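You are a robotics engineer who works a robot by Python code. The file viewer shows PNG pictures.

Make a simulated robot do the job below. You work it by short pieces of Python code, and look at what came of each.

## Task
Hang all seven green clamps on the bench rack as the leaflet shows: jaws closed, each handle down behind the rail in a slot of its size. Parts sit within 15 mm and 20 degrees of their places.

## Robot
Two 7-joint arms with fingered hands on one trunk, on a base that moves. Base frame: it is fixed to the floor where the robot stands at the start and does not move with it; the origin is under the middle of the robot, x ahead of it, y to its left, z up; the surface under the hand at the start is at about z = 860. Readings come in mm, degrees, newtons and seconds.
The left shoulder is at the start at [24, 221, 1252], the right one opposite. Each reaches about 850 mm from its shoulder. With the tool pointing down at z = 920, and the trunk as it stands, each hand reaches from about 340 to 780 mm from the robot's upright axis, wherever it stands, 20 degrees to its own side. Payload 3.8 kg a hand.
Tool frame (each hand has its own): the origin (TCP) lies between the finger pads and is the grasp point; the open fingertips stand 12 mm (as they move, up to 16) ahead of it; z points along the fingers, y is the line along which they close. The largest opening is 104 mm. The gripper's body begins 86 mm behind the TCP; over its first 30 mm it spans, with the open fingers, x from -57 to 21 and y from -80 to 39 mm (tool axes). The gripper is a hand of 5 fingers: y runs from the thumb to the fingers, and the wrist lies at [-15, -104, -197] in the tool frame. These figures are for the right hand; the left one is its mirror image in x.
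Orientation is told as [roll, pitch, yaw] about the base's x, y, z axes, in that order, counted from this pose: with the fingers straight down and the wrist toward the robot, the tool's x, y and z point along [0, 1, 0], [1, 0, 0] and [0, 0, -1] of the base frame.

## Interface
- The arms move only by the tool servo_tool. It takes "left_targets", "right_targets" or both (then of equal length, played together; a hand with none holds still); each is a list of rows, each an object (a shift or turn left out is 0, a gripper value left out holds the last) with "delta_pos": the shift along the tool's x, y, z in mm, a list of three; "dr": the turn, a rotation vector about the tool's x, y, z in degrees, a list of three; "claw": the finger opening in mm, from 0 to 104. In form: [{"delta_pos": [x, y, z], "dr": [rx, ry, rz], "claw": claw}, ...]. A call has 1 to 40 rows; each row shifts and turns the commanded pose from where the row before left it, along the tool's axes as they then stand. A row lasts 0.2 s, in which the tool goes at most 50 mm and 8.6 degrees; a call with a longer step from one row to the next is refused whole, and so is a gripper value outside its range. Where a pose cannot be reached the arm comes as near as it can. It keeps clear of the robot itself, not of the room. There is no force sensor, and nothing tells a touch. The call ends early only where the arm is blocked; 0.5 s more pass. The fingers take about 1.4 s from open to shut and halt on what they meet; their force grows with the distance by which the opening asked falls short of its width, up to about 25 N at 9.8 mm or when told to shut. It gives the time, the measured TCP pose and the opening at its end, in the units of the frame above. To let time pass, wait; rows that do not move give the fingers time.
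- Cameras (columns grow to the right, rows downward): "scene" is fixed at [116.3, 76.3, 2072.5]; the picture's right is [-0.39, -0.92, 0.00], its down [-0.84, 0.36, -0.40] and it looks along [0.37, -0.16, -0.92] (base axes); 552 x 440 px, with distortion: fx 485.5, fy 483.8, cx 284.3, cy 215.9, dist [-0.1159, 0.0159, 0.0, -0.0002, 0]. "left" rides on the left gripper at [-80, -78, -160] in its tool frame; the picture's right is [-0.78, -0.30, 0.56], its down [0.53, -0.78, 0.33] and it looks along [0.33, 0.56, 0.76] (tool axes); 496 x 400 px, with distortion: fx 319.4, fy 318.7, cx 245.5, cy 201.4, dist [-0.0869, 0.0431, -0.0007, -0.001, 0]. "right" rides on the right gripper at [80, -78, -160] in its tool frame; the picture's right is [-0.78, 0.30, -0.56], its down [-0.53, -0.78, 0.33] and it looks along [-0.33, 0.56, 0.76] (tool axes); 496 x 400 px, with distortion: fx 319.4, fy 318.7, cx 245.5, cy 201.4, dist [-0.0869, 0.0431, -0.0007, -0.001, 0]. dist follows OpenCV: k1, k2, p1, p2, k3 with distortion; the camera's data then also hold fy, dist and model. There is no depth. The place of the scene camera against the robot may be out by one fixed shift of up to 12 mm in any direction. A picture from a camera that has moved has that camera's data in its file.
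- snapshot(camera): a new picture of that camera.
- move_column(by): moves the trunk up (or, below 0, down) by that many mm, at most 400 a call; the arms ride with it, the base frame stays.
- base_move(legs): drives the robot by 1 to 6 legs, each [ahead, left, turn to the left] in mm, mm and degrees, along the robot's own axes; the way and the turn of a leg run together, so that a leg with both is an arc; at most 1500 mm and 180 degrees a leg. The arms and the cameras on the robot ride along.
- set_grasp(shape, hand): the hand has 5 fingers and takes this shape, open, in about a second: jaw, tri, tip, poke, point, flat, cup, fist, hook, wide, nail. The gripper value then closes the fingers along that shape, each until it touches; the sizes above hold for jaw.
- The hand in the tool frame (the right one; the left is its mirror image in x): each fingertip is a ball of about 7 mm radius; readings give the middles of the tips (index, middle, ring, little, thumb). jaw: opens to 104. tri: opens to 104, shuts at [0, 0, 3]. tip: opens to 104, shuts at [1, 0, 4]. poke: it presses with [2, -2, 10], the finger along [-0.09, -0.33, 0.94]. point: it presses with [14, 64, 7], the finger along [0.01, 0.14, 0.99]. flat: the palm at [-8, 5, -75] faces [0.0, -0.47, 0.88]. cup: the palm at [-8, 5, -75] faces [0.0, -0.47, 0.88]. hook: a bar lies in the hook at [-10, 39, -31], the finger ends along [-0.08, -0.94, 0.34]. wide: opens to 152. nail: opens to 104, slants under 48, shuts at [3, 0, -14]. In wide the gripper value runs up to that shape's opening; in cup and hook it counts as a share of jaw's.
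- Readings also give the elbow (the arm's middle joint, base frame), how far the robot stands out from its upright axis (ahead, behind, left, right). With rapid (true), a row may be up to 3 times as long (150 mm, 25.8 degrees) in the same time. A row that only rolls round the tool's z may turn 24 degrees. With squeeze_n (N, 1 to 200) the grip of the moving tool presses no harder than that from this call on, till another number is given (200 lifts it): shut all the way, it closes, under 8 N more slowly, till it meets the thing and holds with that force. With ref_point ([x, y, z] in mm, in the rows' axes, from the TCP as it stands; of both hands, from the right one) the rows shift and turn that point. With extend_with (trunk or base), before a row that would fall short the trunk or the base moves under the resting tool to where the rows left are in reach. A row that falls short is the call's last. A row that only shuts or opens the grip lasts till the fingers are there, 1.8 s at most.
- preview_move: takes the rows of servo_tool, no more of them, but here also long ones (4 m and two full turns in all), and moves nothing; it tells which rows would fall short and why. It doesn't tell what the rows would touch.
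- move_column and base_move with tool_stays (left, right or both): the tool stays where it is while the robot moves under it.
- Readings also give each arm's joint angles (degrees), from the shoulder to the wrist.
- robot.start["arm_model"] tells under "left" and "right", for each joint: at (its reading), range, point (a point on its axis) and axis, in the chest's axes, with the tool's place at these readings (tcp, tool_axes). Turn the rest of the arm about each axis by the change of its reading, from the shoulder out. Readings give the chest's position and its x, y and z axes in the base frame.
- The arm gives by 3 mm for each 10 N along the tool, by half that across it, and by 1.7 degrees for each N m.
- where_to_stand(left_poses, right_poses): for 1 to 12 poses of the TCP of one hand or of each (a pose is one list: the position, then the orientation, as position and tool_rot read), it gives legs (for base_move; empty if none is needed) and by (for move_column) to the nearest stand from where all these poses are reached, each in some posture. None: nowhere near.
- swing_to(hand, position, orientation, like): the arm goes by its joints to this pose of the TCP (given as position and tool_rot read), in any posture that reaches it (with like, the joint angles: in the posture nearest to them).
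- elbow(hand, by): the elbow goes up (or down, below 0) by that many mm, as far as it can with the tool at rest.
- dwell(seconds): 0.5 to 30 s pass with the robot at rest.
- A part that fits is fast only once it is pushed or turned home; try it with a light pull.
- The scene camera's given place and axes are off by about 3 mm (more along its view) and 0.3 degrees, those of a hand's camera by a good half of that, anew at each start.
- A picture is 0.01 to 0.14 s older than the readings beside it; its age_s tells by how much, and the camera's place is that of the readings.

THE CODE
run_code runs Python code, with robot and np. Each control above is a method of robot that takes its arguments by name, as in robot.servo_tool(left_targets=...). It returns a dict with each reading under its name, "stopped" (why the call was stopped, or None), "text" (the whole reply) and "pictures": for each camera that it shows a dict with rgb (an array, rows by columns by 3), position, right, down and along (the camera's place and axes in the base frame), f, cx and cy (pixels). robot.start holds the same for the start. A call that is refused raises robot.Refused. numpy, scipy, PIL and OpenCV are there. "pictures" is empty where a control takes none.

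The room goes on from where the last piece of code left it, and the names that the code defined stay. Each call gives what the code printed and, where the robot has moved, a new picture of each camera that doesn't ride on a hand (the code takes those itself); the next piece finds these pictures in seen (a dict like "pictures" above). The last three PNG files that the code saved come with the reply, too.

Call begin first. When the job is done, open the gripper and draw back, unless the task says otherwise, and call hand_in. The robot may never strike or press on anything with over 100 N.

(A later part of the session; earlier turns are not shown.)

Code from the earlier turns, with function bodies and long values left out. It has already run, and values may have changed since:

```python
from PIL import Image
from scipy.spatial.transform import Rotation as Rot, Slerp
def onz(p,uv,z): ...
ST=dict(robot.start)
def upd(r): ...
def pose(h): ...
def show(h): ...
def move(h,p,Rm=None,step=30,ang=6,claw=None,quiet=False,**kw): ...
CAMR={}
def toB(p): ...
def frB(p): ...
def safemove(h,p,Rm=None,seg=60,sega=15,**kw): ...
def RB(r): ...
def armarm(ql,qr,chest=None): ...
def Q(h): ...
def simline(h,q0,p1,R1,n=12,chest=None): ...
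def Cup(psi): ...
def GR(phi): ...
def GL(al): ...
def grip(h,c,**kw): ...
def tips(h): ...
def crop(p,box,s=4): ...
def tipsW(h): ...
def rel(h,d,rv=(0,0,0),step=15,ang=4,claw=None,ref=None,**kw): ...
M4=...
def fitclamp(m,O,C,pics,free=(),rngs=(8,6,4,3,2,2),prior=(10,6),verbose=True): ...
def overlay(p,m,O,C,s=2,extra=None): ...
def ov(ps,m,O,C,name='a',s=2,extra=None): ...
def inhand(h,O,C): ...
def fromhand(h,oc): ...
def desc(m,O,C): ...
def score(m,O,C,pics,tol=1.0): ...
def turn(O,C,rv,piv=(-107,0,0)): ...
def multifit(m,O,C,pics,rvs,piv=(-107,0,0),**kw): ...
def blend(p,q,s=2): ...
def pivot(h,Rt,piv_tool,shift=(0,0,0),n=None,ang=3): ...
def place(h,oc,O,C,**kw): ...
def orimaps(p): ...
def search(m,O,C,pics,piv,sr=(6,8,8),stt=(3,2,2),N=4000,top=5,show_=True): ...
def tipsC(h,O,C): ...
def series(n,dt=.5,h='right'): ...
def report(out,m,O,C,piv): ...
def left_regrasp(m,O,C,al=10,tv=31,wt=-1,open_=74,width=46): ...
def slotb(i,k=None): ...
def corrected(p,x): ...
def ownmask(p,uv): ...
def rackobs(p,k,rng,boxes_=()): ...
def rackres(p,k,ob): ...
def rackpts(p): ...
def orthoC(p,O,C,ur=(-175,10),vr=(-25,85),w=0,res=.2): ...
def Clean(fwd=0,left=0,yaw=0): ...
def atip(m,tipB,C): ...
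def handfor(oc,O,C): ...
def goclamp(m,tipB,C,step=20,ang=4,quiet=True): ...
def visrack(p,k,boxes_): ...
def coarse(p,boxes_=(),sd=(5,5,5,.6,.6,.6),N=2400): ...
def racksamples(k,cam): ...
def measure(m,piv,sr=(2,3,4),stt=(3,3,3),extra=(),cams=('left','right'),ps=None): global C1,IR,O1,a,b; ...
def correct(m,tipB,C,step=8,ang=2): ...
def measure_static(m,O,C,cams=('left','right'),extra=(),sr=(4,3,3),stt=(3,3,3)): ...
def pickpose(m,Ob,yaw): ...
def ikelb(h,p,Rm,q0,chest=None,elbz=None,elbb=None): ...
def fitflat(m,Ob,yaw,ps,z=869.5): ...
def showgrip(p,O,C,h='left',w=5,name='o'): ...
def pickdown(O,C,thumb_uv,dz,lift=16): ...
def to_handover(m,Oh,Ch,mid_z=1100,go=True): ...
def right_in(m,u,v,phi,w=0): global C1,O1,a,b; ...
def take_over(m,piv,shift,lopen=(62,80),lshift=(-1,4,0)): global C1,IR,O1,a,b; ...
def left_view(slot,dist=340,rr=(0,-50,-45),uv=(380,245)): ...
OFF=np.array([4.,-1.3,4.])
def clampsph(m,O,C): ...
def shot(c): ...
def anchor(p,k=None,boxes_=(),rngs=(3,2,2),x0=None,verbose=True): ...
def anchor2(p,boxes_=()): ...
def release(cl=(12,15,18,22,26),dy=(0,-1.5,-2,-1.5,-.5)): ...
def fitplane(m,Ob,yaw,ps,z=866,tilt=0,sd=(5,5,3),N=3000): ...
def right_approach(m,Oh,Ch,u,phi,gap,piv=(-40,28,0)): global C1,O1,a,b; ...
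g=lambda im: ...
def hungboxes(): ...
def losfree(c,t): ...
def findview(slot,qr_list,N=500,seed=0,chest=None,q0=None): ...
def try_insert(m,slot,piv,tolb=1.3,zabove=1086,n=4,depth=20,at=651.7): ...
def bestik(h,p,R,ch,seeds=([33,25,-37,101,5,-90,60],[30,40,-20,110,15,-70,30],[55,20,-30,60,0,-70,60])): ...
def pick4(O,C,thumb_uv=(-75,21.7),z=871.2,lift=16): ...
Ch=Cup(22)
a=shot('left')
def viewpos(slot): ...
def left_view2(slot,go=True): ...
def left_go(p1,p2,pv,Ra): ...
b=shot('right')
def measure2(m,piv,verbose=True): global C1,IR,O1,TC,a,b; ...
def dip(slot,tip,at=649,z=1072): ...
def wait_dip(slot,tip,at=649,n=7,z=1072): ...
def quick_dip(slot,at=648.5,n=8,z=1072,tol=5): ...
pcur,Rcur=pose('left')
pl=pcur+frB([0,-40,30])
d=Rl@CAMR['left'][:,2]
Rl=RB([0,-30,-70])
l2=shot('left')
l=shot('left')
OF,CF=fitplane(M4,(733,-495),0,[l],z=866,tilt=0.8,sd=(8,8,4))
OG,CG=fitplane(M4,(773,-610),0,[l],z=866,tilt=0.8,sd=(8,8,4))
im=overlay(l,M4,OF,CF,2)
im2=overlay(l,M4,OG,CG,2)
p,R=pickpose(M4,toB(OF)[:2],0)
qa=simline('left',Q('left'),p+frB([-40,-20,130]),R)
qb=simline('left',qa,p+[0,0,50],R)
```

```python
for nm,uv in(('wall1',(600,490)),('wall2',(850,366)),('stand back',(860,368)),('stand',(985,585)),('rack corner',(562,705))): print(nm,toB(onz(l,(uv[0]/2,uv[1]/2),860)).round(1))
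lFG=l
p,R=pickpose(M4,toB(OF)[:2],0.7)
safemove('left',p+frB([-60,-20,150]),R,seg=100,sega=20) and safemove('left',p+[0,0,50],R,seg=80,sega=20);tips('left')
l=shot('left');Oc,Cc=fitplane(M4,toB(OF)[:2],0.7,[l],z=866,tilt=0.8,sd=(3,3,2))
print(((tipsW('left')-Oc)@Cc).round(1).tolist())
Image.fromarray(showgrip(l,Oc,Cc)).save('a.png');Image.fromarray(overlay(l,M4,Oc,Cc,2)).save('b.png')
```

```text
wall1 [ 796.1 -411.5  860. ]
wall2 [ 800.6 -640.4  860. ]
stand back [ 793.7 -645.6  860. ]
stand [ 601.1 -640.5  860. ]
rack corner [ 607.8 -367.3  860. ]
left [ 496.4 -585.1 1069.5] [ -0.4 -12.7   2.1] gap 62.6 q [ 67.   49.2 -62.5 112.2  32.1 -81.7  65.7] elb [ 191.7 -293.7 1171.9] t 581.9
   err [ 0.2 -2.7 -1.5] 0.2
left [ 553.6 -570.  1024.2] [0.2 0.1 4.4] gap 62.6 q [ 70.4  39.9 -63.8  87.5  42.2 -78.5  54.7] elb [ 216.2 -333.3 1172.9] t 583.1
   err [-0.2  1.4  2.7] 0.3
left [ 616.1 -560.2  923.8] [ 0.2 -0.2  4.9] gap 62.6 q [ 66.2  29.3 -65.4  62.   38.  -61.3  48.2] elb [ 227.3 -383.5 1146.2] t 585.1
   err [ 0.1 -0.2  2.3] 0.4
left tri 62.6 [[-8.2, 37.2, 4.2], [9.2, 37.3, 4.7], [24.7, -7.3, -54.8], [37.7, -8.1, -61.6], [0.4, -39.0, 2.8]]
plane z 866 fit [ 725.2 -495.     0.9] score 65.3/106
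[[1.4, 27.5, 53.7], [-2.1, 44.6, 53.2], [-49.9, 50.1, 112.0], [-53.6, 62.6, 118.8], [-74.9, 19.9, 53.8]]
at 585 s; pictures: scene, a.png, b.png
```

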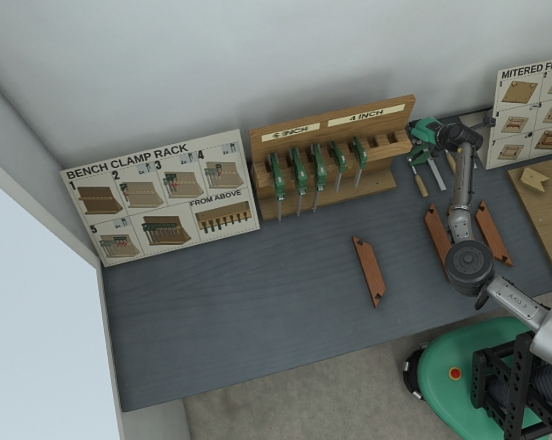

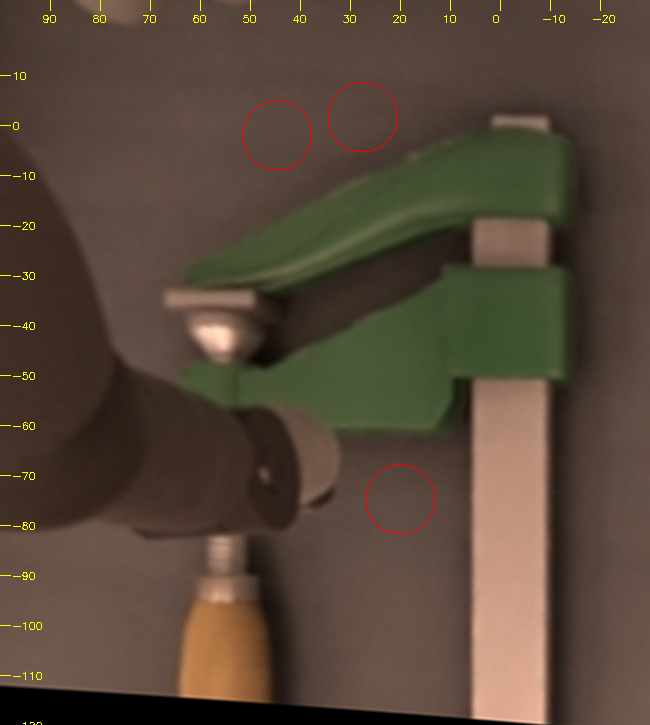

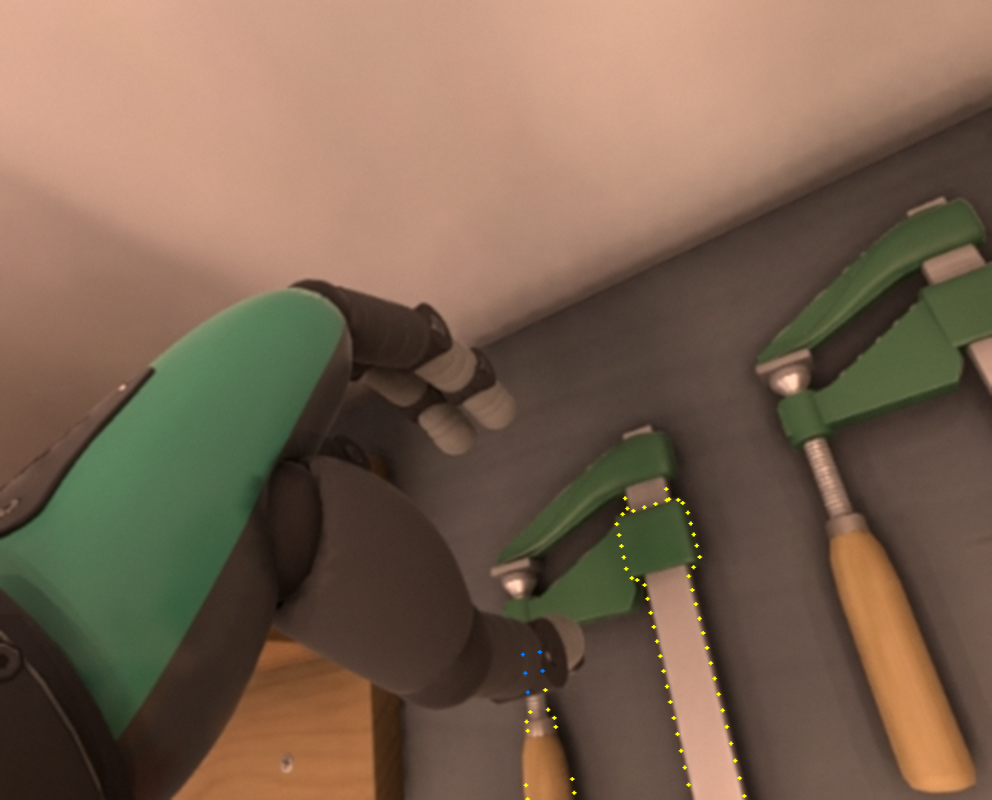

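```python
pick4(Oc,Cc,thumb_uv=(-75,22.5))
```

```text
left B [ 687.5 -464.3  888.2] [ 0.1 -0.2  5. ] gap 62.6 err [-1.2  1.  -1.8]
left B [ 688.1 -464.4  875.2] [ 0.1 -0.2  5. ] gap 62.6 err [ 0.6 -0.1  0.9]
left B [ 688.9 -464.7  871.8] [ 0.1 -0.2  5. ] gap 62.6 err [ 0.8 -0.3  0.6]
[[2.3, 30.7, 1.7], [-1.3, 47.7, 1.2], [-74.0, 23.0, 1.8]]
left tri 51.0 [[-8.8, 31.4, 4.2], [8.3, 29.7, 5.2], [24.7, -7.3, -54.8], [37.7, -8.1, -61.6], [-0.2, -34.6, 3.1]]
left tri 43.5 [[-8.2, 30.8, 4.5], [9.0, 24.2, 3.6], [24.3, -6.7, -57.6], [36.1, -8.4, -63.5], [0.0, -31.9, 2.8]]
left B [ 689.3 -465.7  888.1] [ 0.1 -0.3  5. ] gap 37.5 err [ 0.9 -1.3  0. ]
left tri 37.5 [[-8.0, 29.1, 3.4], [8.8, 24.0, 3.7], [24.7, -5.3, -65.3], [36.8, -6.2, -71.5], [-0.8, -30.9, 3.1]]
at 591 s; pictures: scene, a.png
```

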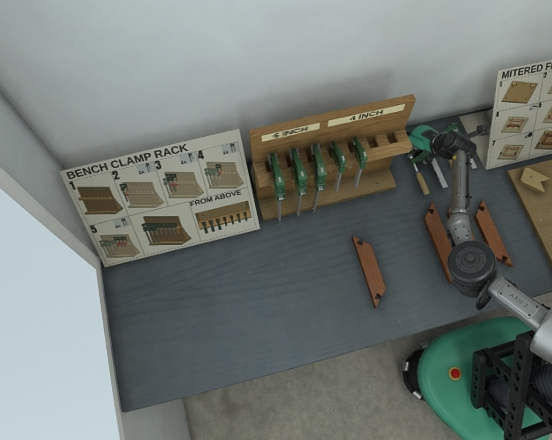

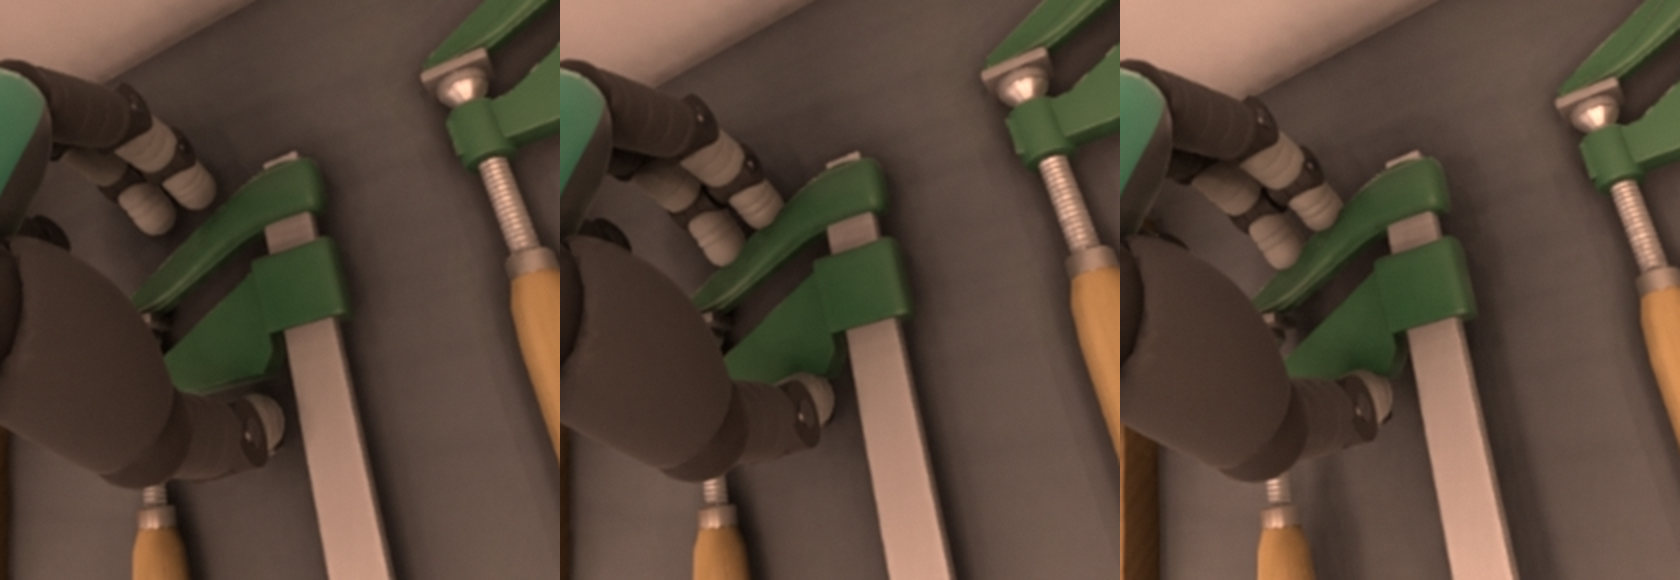

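```python
def baseB(): return toB([*ST['robot x, y, heading'][:2],0])
def upright(go=True,back=(-110,-25,130)):
    B=baseB();Oh=frB([B[0]+490,B[1]+80,1180]);G=GL(12);pc=np.array([-38,27,1])
    plh=Oh+Ch@pc;Rlh=Ch@G;p0,Ra=pose('left');p1=p0+frB([-12,0,60]);p2=p0+frB(back)
    Rmid=Ra@Rot.from_rotvec(Rot.from_matrix(Ra.T@Rlh).as_rotvec()*.45).as_matrix();pmid=frB([B[0]+505,(toB(p2)[1]*.4+toB(plh)[1]*.6),1100])
    qa=simline('left',Q('left'),p1,Ra);q2=simline('left',qa,p2,Ra);qb=simline('left',q2,pmid,Rmid);qc=simline('left',qb,plh,Rlh)
    print('armarm',[round(armarm(q,Q('right'))) for q in(q2,qb,qc)])
    if go:
        move('left',p1,Ra,step=12,quiet=True);move('left',p2,Ra,step=22,quiet=True)
        if safemove('left',pmid,Rmid,seg=110,sega=25,step=22,ang=5): safemove('left',plh,Rlh,seg=110,sega=30,step=22,ang=5)
        tips('left')
    return (-G.T@pc,G.T)
IL=upright(go=False)
```

```text
left line: q [ 66.9  32.7 -65.4  68.3  38.8 -64.8  49.6] err 0.1 margin 50 clear (1, 'table') elbow [ 274.8 -332.1 1151.6]
left line: q [ 65.8  46.1 -62.8 101.1  40.4 -82.   61.2] err 0.0 margin 33 clear (35, 'rack') elbow [ 238.3 -275.  1165.4]
left line: q [ 43.1  72.2 -51.3 130.3  16.  -31.3  83.5] err 0.0 margin 14 clear (63, 'rack') elbow [ 120.5 -196.6 1181. ]
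left line: q [ 16.1  25.2 -13.8  94.1 -22.7  47.6  84.6] err 0.1 margin 15 clear (78, 'table') elbow [ 125.  -349.6 1000.4]
armarm [185, 231, 191]
at 591 s; pictures: none, as the robot has not moved
```

```python
IL=upright()
r=upd(robot.base_move(legs=[[-65,0,0],[0,320,0]]));print(baseB(),ST['robot x, y, heading']);show('left');show('right');tips('left')
O1,C1=fromhand('left',IL);desc(M4,O1,C1);Oh=O1.copy();Ch=Cup(22)
qa=simline('right',Q('right'),Oh+Ch@np.array([-45,-72,-90]),Ch@GR(5));qb=simline('right',qa,Oh+Ch@np.array([-45,-62,0]),Ch@GR(0));qc=simline('right',qb,Oh+Ch@np.array([-45,10,0]),Ch@GR(-8))
```

```text
left line: q [ 66.9  32.7 -65.4  68.3  38.8 -64.8  49.6] err 0.1 margin 50 clear (1, 'table') elbow [ 274.8 -332.1 1151.6]
left line: q [ 65.8  46.1 -62.8 101.1  40.4 -82.   61.2] err 0.0 margin 33 clear (35, 'rack') elbow [ 238.3 -275.  1165.4]
left line: q [ 43.1  72.2 -51.3 130.3  16.  -31.3  83.5] err 0.0 margin 14 clear (63, 'rack') elbow [ 120.5 -196.6 1181. ]
left line: q [ 16.1  25.2 -13.8  94.1 -22.7  47.6  84.6] err 0.1 margin 15 clear (78, 'table') elbow [ 125.  -349.6 1000.4]
armarm [185, 231, 191]
left [ 433.  -621.3 1099.6] [-26.5 -34.4 -11.7] gap 36.7 q [ 41.8  71.9 -50.1 130.5  15.1 -31.7  83.7] elb [  91.1 -212.2 1178.9] t 597.2
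   err [ 0.   0.4 -0.4] 0.6
left [ 438.3 -664.7 1141.4] [-92.4 -77.8  16.1] gap 36.5 q [ 16.6  26.2 -14.9  94.2 -20.4  47.2  83.3] elb [  76.8 -360.2 1000.8] t 600.7
   err [ 1.7  0.4 -0.6] 0.6
left tri 36.5 [[-8.7, 28.2, 3.6], [8.5, 24.1, 3.5], [24.9, -4.1, -66.0], [36.8, -6.2, -71.5], [-0.5, -30.2, 3.2]]
[ -48.4 -368.8    0. ] [-99.9, -358.3, -8.4]
left [ 418.5 -339.7 1142.1] [-91.6 -78.   15.3] gap 36.1 q [ 16.6  26.3 -14.9  94.2 -20.4  47.1  83.3] elb [ 59.9 -29.3 998.2] t 603.8
right [ 372.5 -587.9 1138.6] [-75.2   0.2  91.9] gap 20.0 q [ 10.2  56.7  -5.7 128.7  81.9 -35.4 -97.3] elb [ -95.2 -825.7 1093.6] t 603.8
left tri 36.1 [[-8.7, 28.2, 3.6], [8.5, 24.1, 3.5], [24.9, -4.1, -66.0], [36.8, -6.2, -71.5], [-1.7, -31.4, 2.3]]
O [ 437.4 -288.1 1180.1] tip [ 490.5 -267.9 1017.6] lean fwd -0.1 left 0.3 yaw 21.8
right line: q [  15.1   44.4  -23.5  133.7   70.3  -30.7 -103.7] err 0.0 margin 10 clear (162, 'table') elbow [  48.2 -785.9 1043.5]
right line: q [ 14.3  26.4 -34.6 133.7  43.6 -33.5 -97.8] err 0.0 margin 10 clear (126, 'table') elbow [  52.9 -704.8  991.1]
right line: q [  27.    25.   -42.7  116.7   54.1  -18.4 -109.7] err 0.1 margin 12 clear (97, 'table') elbow [ 107.3 -695.  1009.7]
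at 604 s; pictures: scene
```

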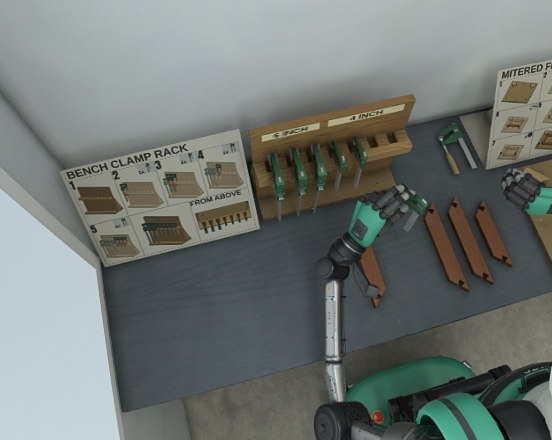

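```python
def approach4():
    global O1,C1,a,b
    grip('right',32)
    safemove('right',Oh+Ch@np.array([-45,-70,-90]),Ch@GR(5),seg=110,sega=20)
    move('right',Oh+Ch@np.array([-45,-58,0]),Ch@GR(0),step=20)
    a=shot('left');b=shot('right');O1,C1=fromhand('left',IL)
    O1,C1=search(M4,O1,C1,[a,b],(-40,28,0),sr=(4,3,3),stt=(3,3,3));tipsC('left',O1,C1)
    s=score(M4,O1,C1,[a,b])
    if s[0]>.68*s[1]: right_in(M4,-45.5,9,-8,w=2);show('right')
    else: ov([a,b],M4,O1,C1)
approach4()
```

```text
right [ 347.3 -451.4 1134.5] [-85.2   0.2 103.8] gap 29.8 q [  15.8   44.9  -24.   133.2   70.4  -30.  -103.5] elb [ -59.5 -785.8 1048.1] t 606.7
   err [ 1.2 -0.4 -0.6] 0.3
right [ 332.6 -362.7 1137.8] [-89.7  -0.3 103.8] gap 29.8 q [ 14.6  26.5 -34.2 133.7  44.1 -33.8 -97.3] elb [ -47.3 -703.8  993.3] t 608.3
   err [-3.6 -1.9  2.7] 0.4
score 125/166 O [ 434.7 -291.1 1176.8] tip [ 484.7 -270.2 1013.4] lean fwd 1.0 left 0.1 yaw 22.0
left tips in clamp [[-5.9, 29.7, 1.0], [-13.3, 45.7, 1.0], [-65.8, 24.9, 1.6]]
score 99/124 O [ 434.6 -291.4 1177.6] tip [ 485.4 -269.9 1014.6] lean fwd 0.6 left -0.0 yaw 22.1
[[-51.7, 15.5, 24.9], [-35.4, 13.9, 25.0], [-18.5, 7.4, 26.0], [-5.7, -6.2, 28.7], [-45.9, 13.7, -21.1]]
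score 76/95 O [ 435.4 -290.4 1178.8] tip [ 483.3 -272.3 1014.5] lean fwd 1.6 left 1.2 yaw 22.4
right tips in clamp [[-52.2, 15.8, 25.0], [-36.0, 13.8, 24.8], [-47.1, 13.6, -21.1]]
right [ 399.1 -344.5 1131. ] [-97.1  -0.2 104.1] gap 29.8 q [  26.    25.5  -42.1  117.6   55.   -19.  -110. ] elb [   4.1 -700.9 1009.9] t 610.5
at 610 s; pictures: scene, a.png
```

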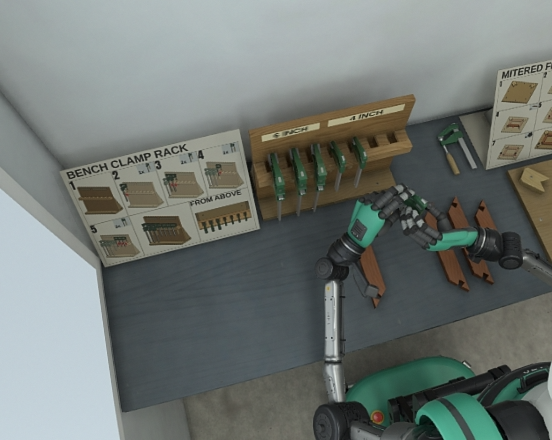

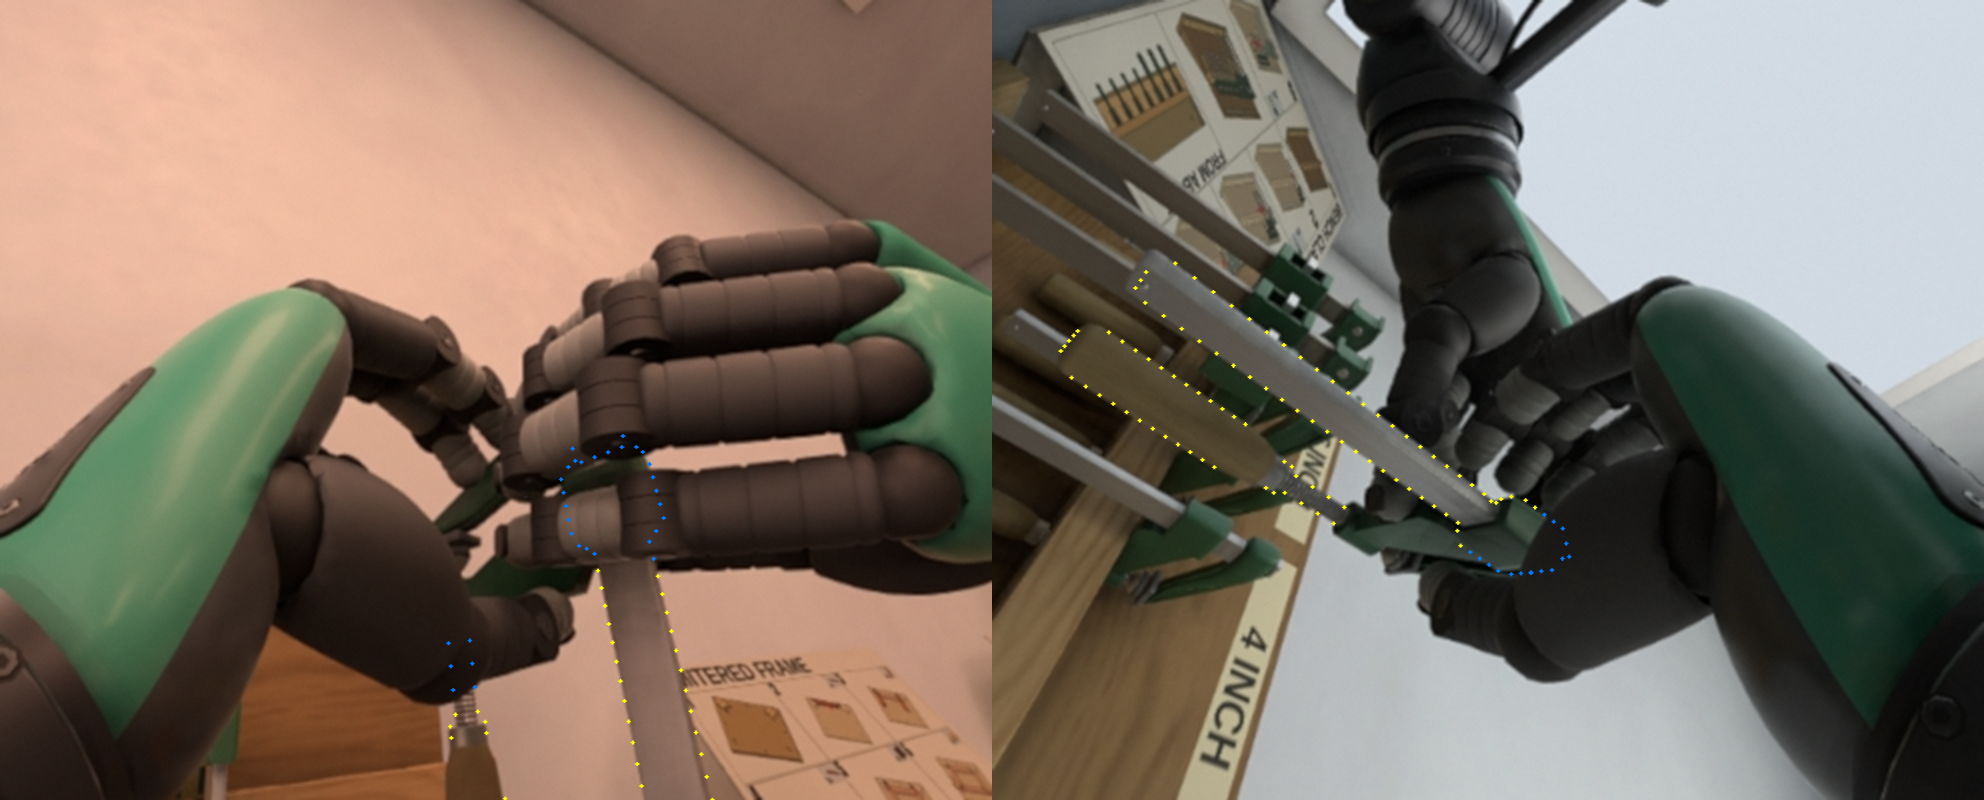

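```python
take_over(M4,(-45,16,0),(-0.8,2.5,-1),lopen=(48,68),lshift=(-2,3,0))
```

```text
right B [ 445.5 -285.4 1129.7] [-97.1  -0.1 104.1] gap 29.8 err [-0.9 -0.6 -0.5]
right jaw 4.0 [[12.1, 4.4, 2.6], [-10.8, 7.4, 2.8], [-28.2, 5.9, 1.4], [-41.9, 5.5, -11.8], [2.3, -14.2, 2.4]]
score 95/120 O [ 434.2 -294.2 1174.9] tip [ 483.8 -266.7 1012.4] lean fwd 1.0 left -1.8 yaw 23.2
left B [ 465.6 -273.6 1140.4] [-92.2 -77.8  15.9] gap 68.0 err [-0.4  0.4  0.4]
616.7 [  4.2   8.3   4.2 -10.    7.    2.3   0.8 -11.3   2. ] score 64/89 O [ 435.9 -298.9 1178.3] tip [ 474.2 -252.4 1017.1] lean fwd 5.7 left -10.7 yaw 16.8
617.9 [  6.9   7.5   4.1 -10.    7.    2.3   0.4 -11.8   2.2] score 71/91 O [ 433.9 -298.9 1177.9] tip [ 477.5 -259.9 1015.9] lean fwd 3.8 left -7.9 yaw 17.1
619.1 [  6.9   7.5   4.1 -10.    7.    2.3   0.4 -11.8   2.2] score 69/91 O [ 433.2 -300.5 1177.6] tip [ 477.6 -259.  1016.5] lean fwd 3.5 left -8.7 yaw 17.3
score 89/114 O [ 434.8 -298.2 1177.6] tip [ 478.4 -258.1 1016. ] lean fwd 3.8 left -8.4 yaw 16.8
left tips in clamp [[3.7, 38.7, 12.1], [0.3, 53.8, 12.6], [-78.5, 29.8, -1.5]]
[[-54.9, 17.8, 8.6], [-38.5, 13.6, 10.2], [-21.7, 9.4, 10.7], [-8.5, -5.2, 10.3], [-45.8, 16.8, -9.7]]
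at 619 s; pictures: scene, a.png
```

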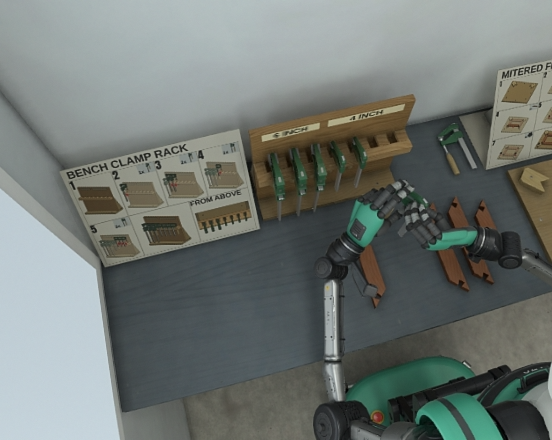

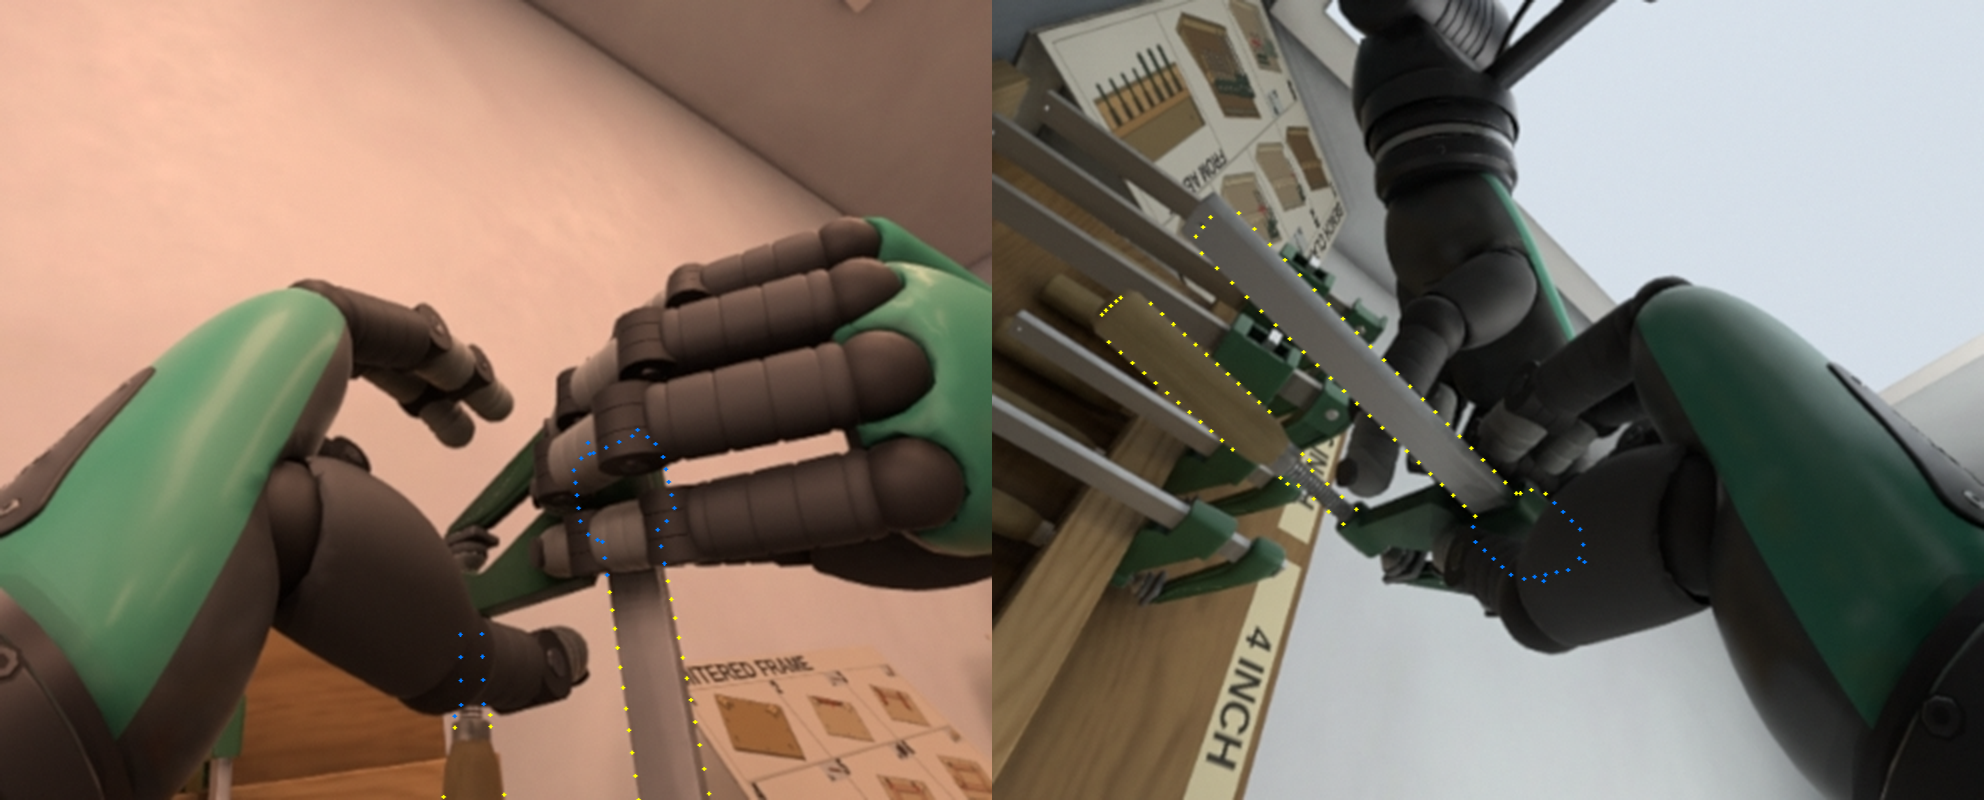

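```python
IR=inhand('right',O1,C1)
p1,p2,pv,Ra,qq=left_view2(6)
```

```text
left line: q [  9.9  33.3  -7.   96.2 -16.1  53.3  86.2] err 0.1 margin 48 clear (65, 'hung0') elbow [  31.3   11.6 1010.1]
left line: q [ -2.3  41.3   6.8 111.5 -18.5  31.6  85.9] err 0.0 margin 33 clear (62, 'hung0') elbow [ -18.4   49.6 1031.9]
left line: q [  7.7  43.4  -5.9 117.  -27.5  -0.7  80.9] err 0.0 margin 27 clear (37, 'hung0') elbow [  19.5   52.7 1039.7]
[28, 98, 84]
at 619 s; pictures: none, as the robot has not moved
```

```python
left_go(p1,p2,pv,Ra)
b=shot('right');O1,C1=fromhand('right',IR);O1,C1=search(M4,O1,C1,[b],(-45,15,0),sr=(3,4,3),stt=(1.,1.,1.));IR=inhand('right',O1,C1);tips('right')
print('IR',IR[0],Rot.from_matrix(IR[1]@GR(0)).as_rotvec(degrees=True))
goclamp(M4,np.array([545,slotb(6)-15,1110])-OFF,Clean(3,0,7));tips('right')
goclamp(M4,np.array([642,slotb(6),1102])-OFF,Clean(0,0,3));tips('right');show('right')
tip,s=measure2(M4,(-45,15,0));print(a['corr'],b['corr'])
```

```text
left [ 422.8 -197.3 1172.3] [-51.5 -76.3  -3.8] gap 68.6 q [ -2.6  42.    6.7 111.6 -16.7  31.6  84.7] elb [ -11.3   52.7 1033.8] t 622.0
   err [-1.2  0.2  0.3] 0.3
left [ 485.1 -223.7 1175.1] [-20.  -71.7 -13.7] gap 68.6 q [  7.9  43.6  -5.9 116.9 -24.8  -1.1  78.4] elb [  25.8   51.6 1040.9] t 623.8
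   err [ 1.1  2.5 -1.9] 0.5
score 65/89 O [ 433.  -301.1 1178.2] tip [ 476.1 -259.  1017. ] lean fwd 3.9 left -8.7 yaw 18.0
right jaw 3.3 [[6.9, 7.5, 4.1], [-10.0, 7.0, 2.3], [-28.1, 5.7, -0.2], [-41.8, 4.2, -13.1], [0.8, -11.8, 3.2]]
IR [-49.2  -9.8  -9.9] [4.8 7.6 8.7]
right jaw 3.3 [[6.9, 7.5, 4.1], [-10.0, 7.0, 2.3], [-28.1, 5.7, -0.2], [-41.8, 4.2, -13.1], [0.8, -11.8, 3.2]]
right jaw 3.3 [[6.9, 7.5, 4.1], [-10.0, 7.0, 2.3], [-27.5, 3.8, -1.0], [-41.8, 3.8, -12.9], [0.5, -11.6, 1.4]]
right [ 552.9 -354.2 1211.9] [-97.3   9.2  89.2] gap 3.3 q [ 52.4  10.3 -43.4  90.5  31.6 -29.  -90.9] elb [ 120.7 -642.  1079.2] t 627.0
t 627.0 score 135/166 O [ 585.5 -274.8 1263.3] tip [ 643.1 -270.6 1101.1] lean fwd -0.3 left -0.8 yaw 2.0
    IRrot [5.7 7.8 9.6] contacts [[-54.8, 18.8], [-38.5, 14.7], [-45.6, 16.9]] idx x 6.9
[ 4.4  1.1  1.5  0.2  0.  -0. ] [ 3.1  1.5  3.   0.  -0.5 -0.2]
at 627 s; pictures: scene, a.png
```

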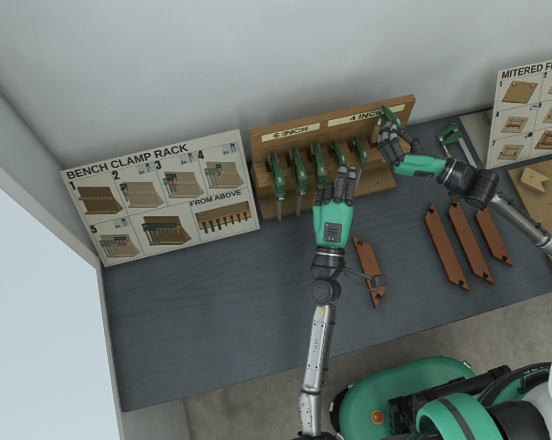

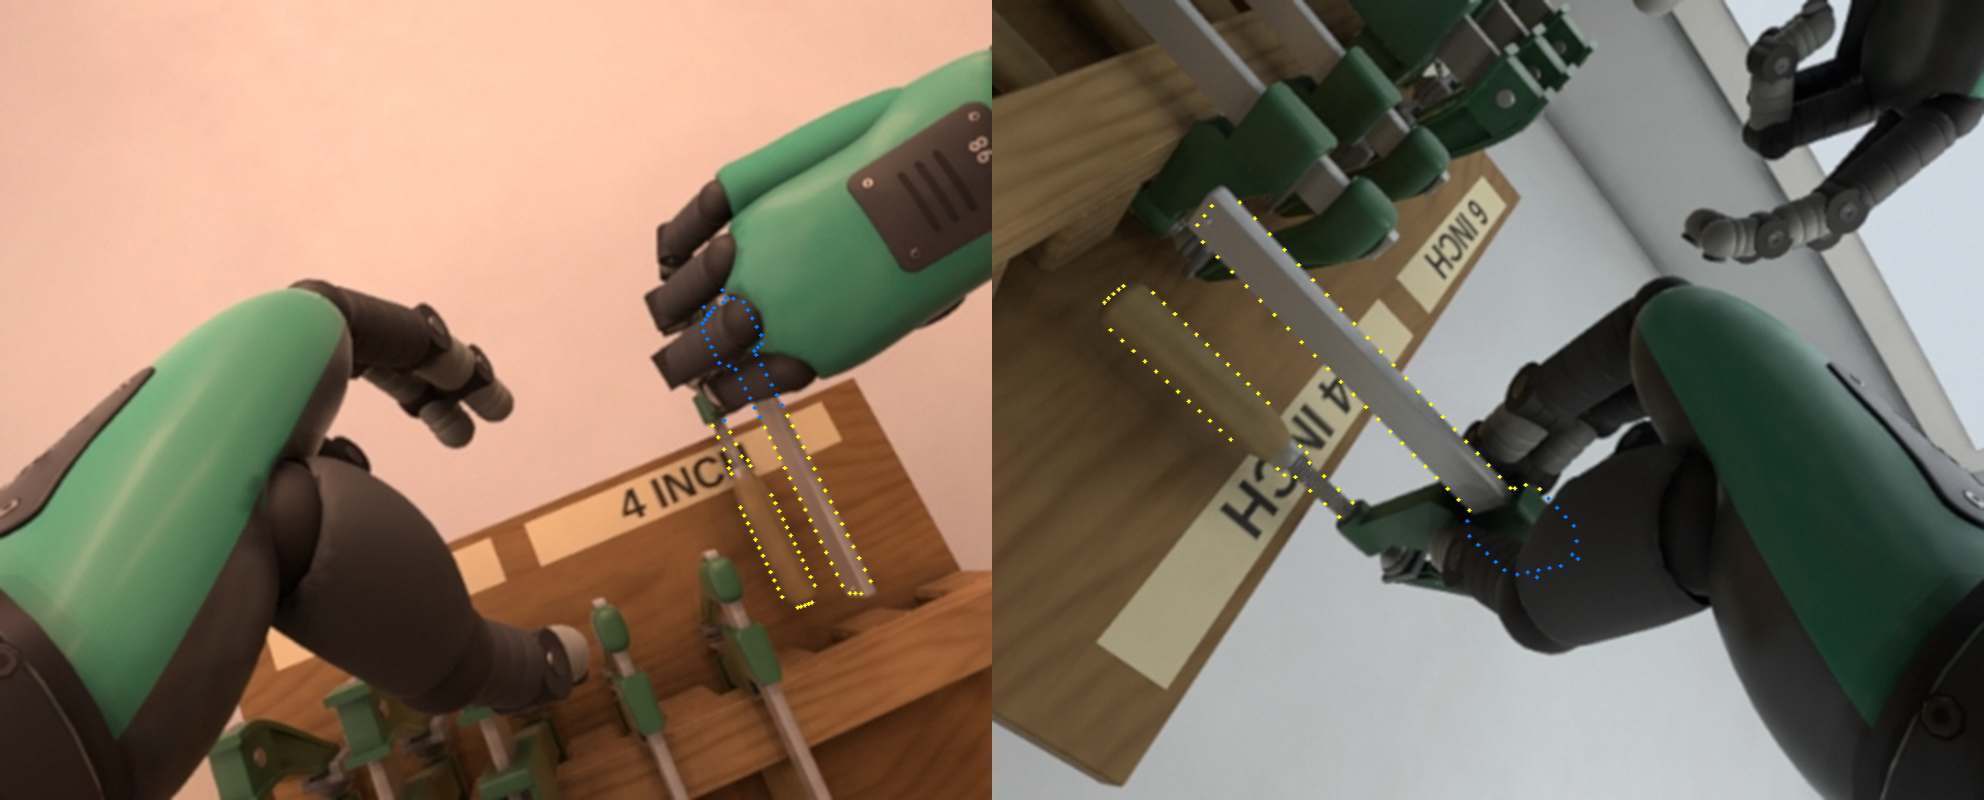

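```python
correct(M4,[651,slotb(6),1086],Clean(-0.3,0,3))
tip,ok=quick_dip(6,at=651,n=4,tol=3.5);print(ok)
Image.fromarray(crop(a,(340,230,470,350),7)).save('b.png')
```

```text
right B [ 606.2 -277.  1195.9] [-97.6   9.9  90. ] gap 4.5 err [ 1.  -0.8 -0.9]
t 628.1 score 137/163 O [ 593.5 -279.3 1250.1] tip [ 650.5 -272.7 1087.8] lean fwd -0.1 left -1.0 yaw 4.0
    IRrot [ 4.6  8.3 10.7] contacts [[-53.6, 19.0], [-40.1, 14.5], [-46.4, 16.5]] idx x 4.8
t 628.9 score 137/165 O [ 594.  -280.6 1232.3] tip [ 650.8 -274.2 1069.9] lean fwd -0.1 left -0.8 yaw 4.4
    IRrot [ 4.1  8.3 10.4] contacts [[-51.5, 19.3], [-35.1, 15.3], [-44.1, 17.3]] idx x 4.8
True
at 629 s; pictures: scene, a.png, b.png
```

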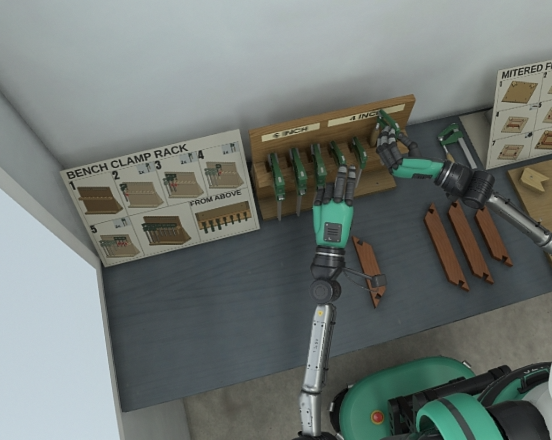

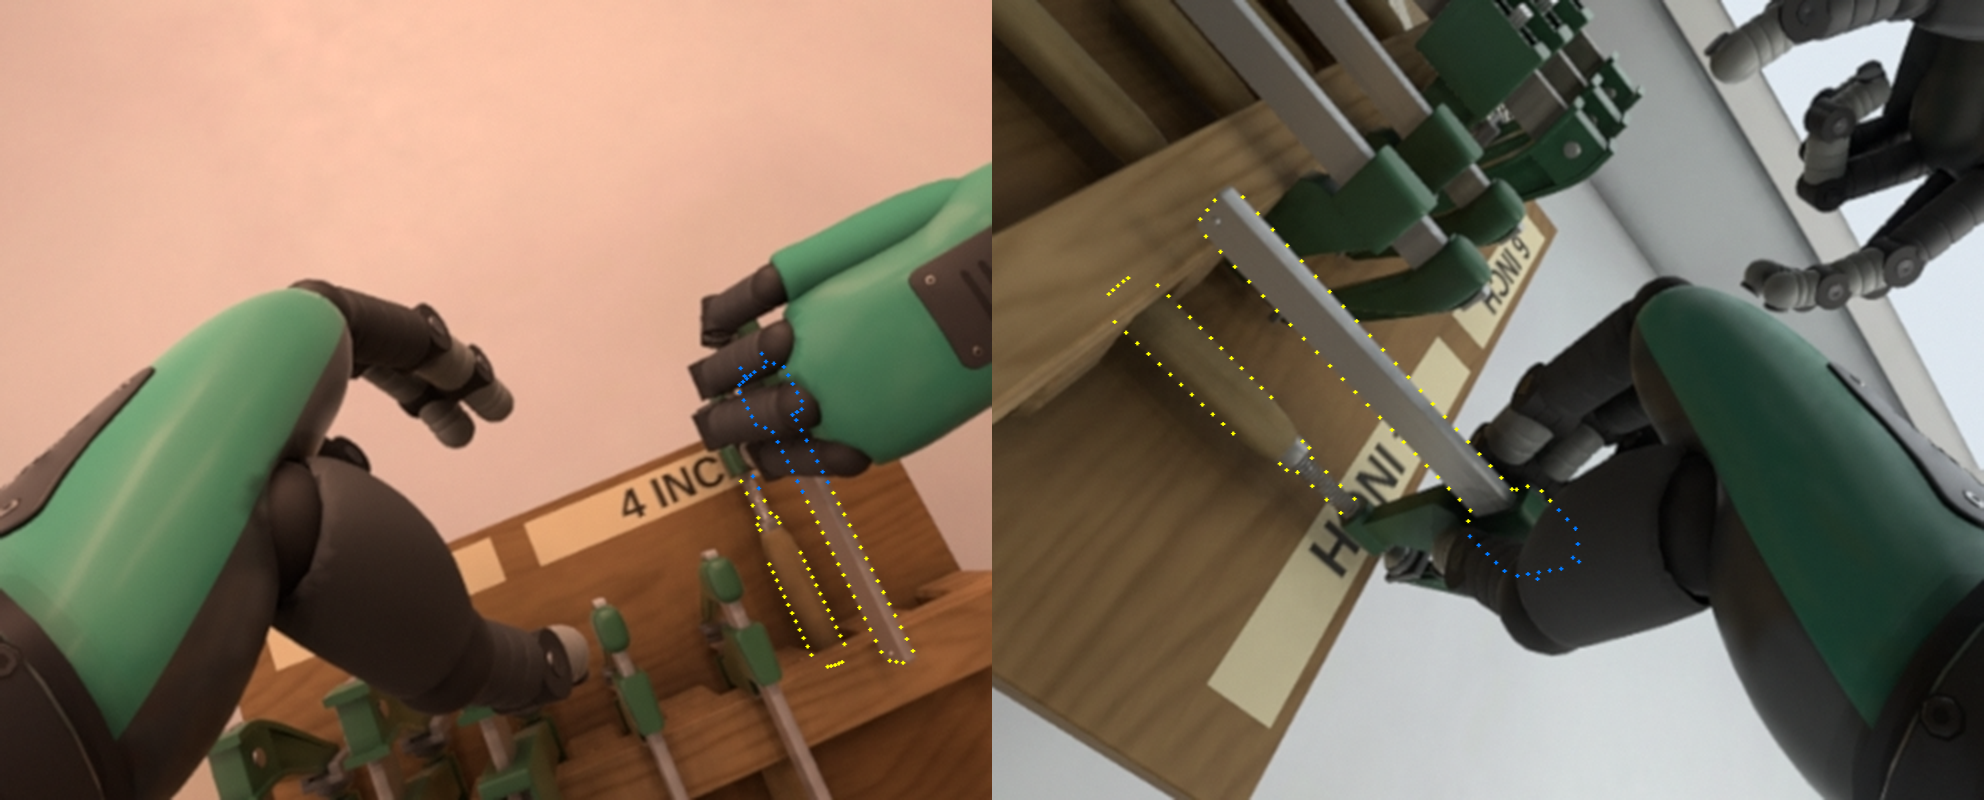

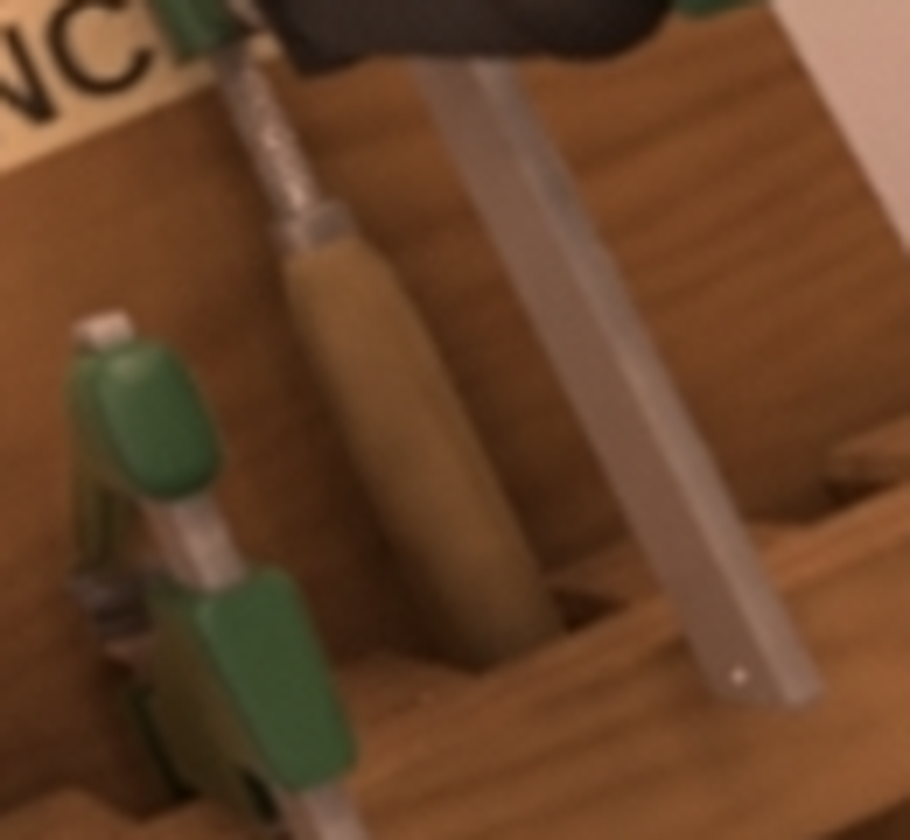

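```python
def lower4():
    global tip,s
    rel('right',[0,0,-42],step=8);tip,s=measure2(M4,(-45,15,0))
    if abs(toB(O1)[2]-1190)<7:
        rel('right',[0.5,0,-(toB(O1)[2]-1154)],step=8);tip,s=measure2(M4,(-45,15,0))
        if abs(toB(O1)[2]-1154)<5:
            rel('right',[0.5,0,-(toB(O1)[2]-1145)],step=4);tip,s=measure2(M4,(-45,15,0))
    Image.fromarray(crop(a,(320,210,496,400),4)).save('b.png')
lower4()
```

```text
right B [ 605.5 -277.9 1138.5] [-97.6   9.9  90. ] gap 3.6 err [-1.   1.8  0.4]
t 630.5 score 111/158 O [ 594.3 -280.1 1190.6] tip [ 650.  -274.6 1027.8] lean fwd 0.3 left -0.4 yaw 4.4
    IRrot [ 4.1  8.6 10.1] contacts [[-51.7, 16.6], [-35.6, 14.5], [-44.7, 16.6]] idx x 4.4
right B [ 605.2 -278.5 1101.6] [-97.6   9.9  90. ] gap 4.0 err [-0.8 -0.7 -0.3]
t 632.0 score 96/125 O [ 591.8 -284.2 1153.7] tip [ 651.6 -274.5  992.6] lean fwd -1.1 left -1.9 yaw 4.5
    IRrot [ 4.4  6.9 11.5] contacts [[-52.4, 17.3], [-36.3, 15.6], [-43.8, 17.8]] idx x 4.4
right B [ 607.  -279.2 1093.1] [-97.5   9.9  90. ] gap 4.0 err [ 1.3 -0.7  0.2]
t 633.1 score 93/118 O [ 592.6 -284.5 1144.6] tip [ 653.  -274.2  983.7] lean fwd -1.3 left -2.3 yaw 4.0
    IRrot [ 5.   6.5 11.8] contacts [[-51.4, 18.6], [-35.3, 17.1], [-42.7, 19.4]] idx x 4.4
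at 633 s; pictures: scene, a.png, b.png
```

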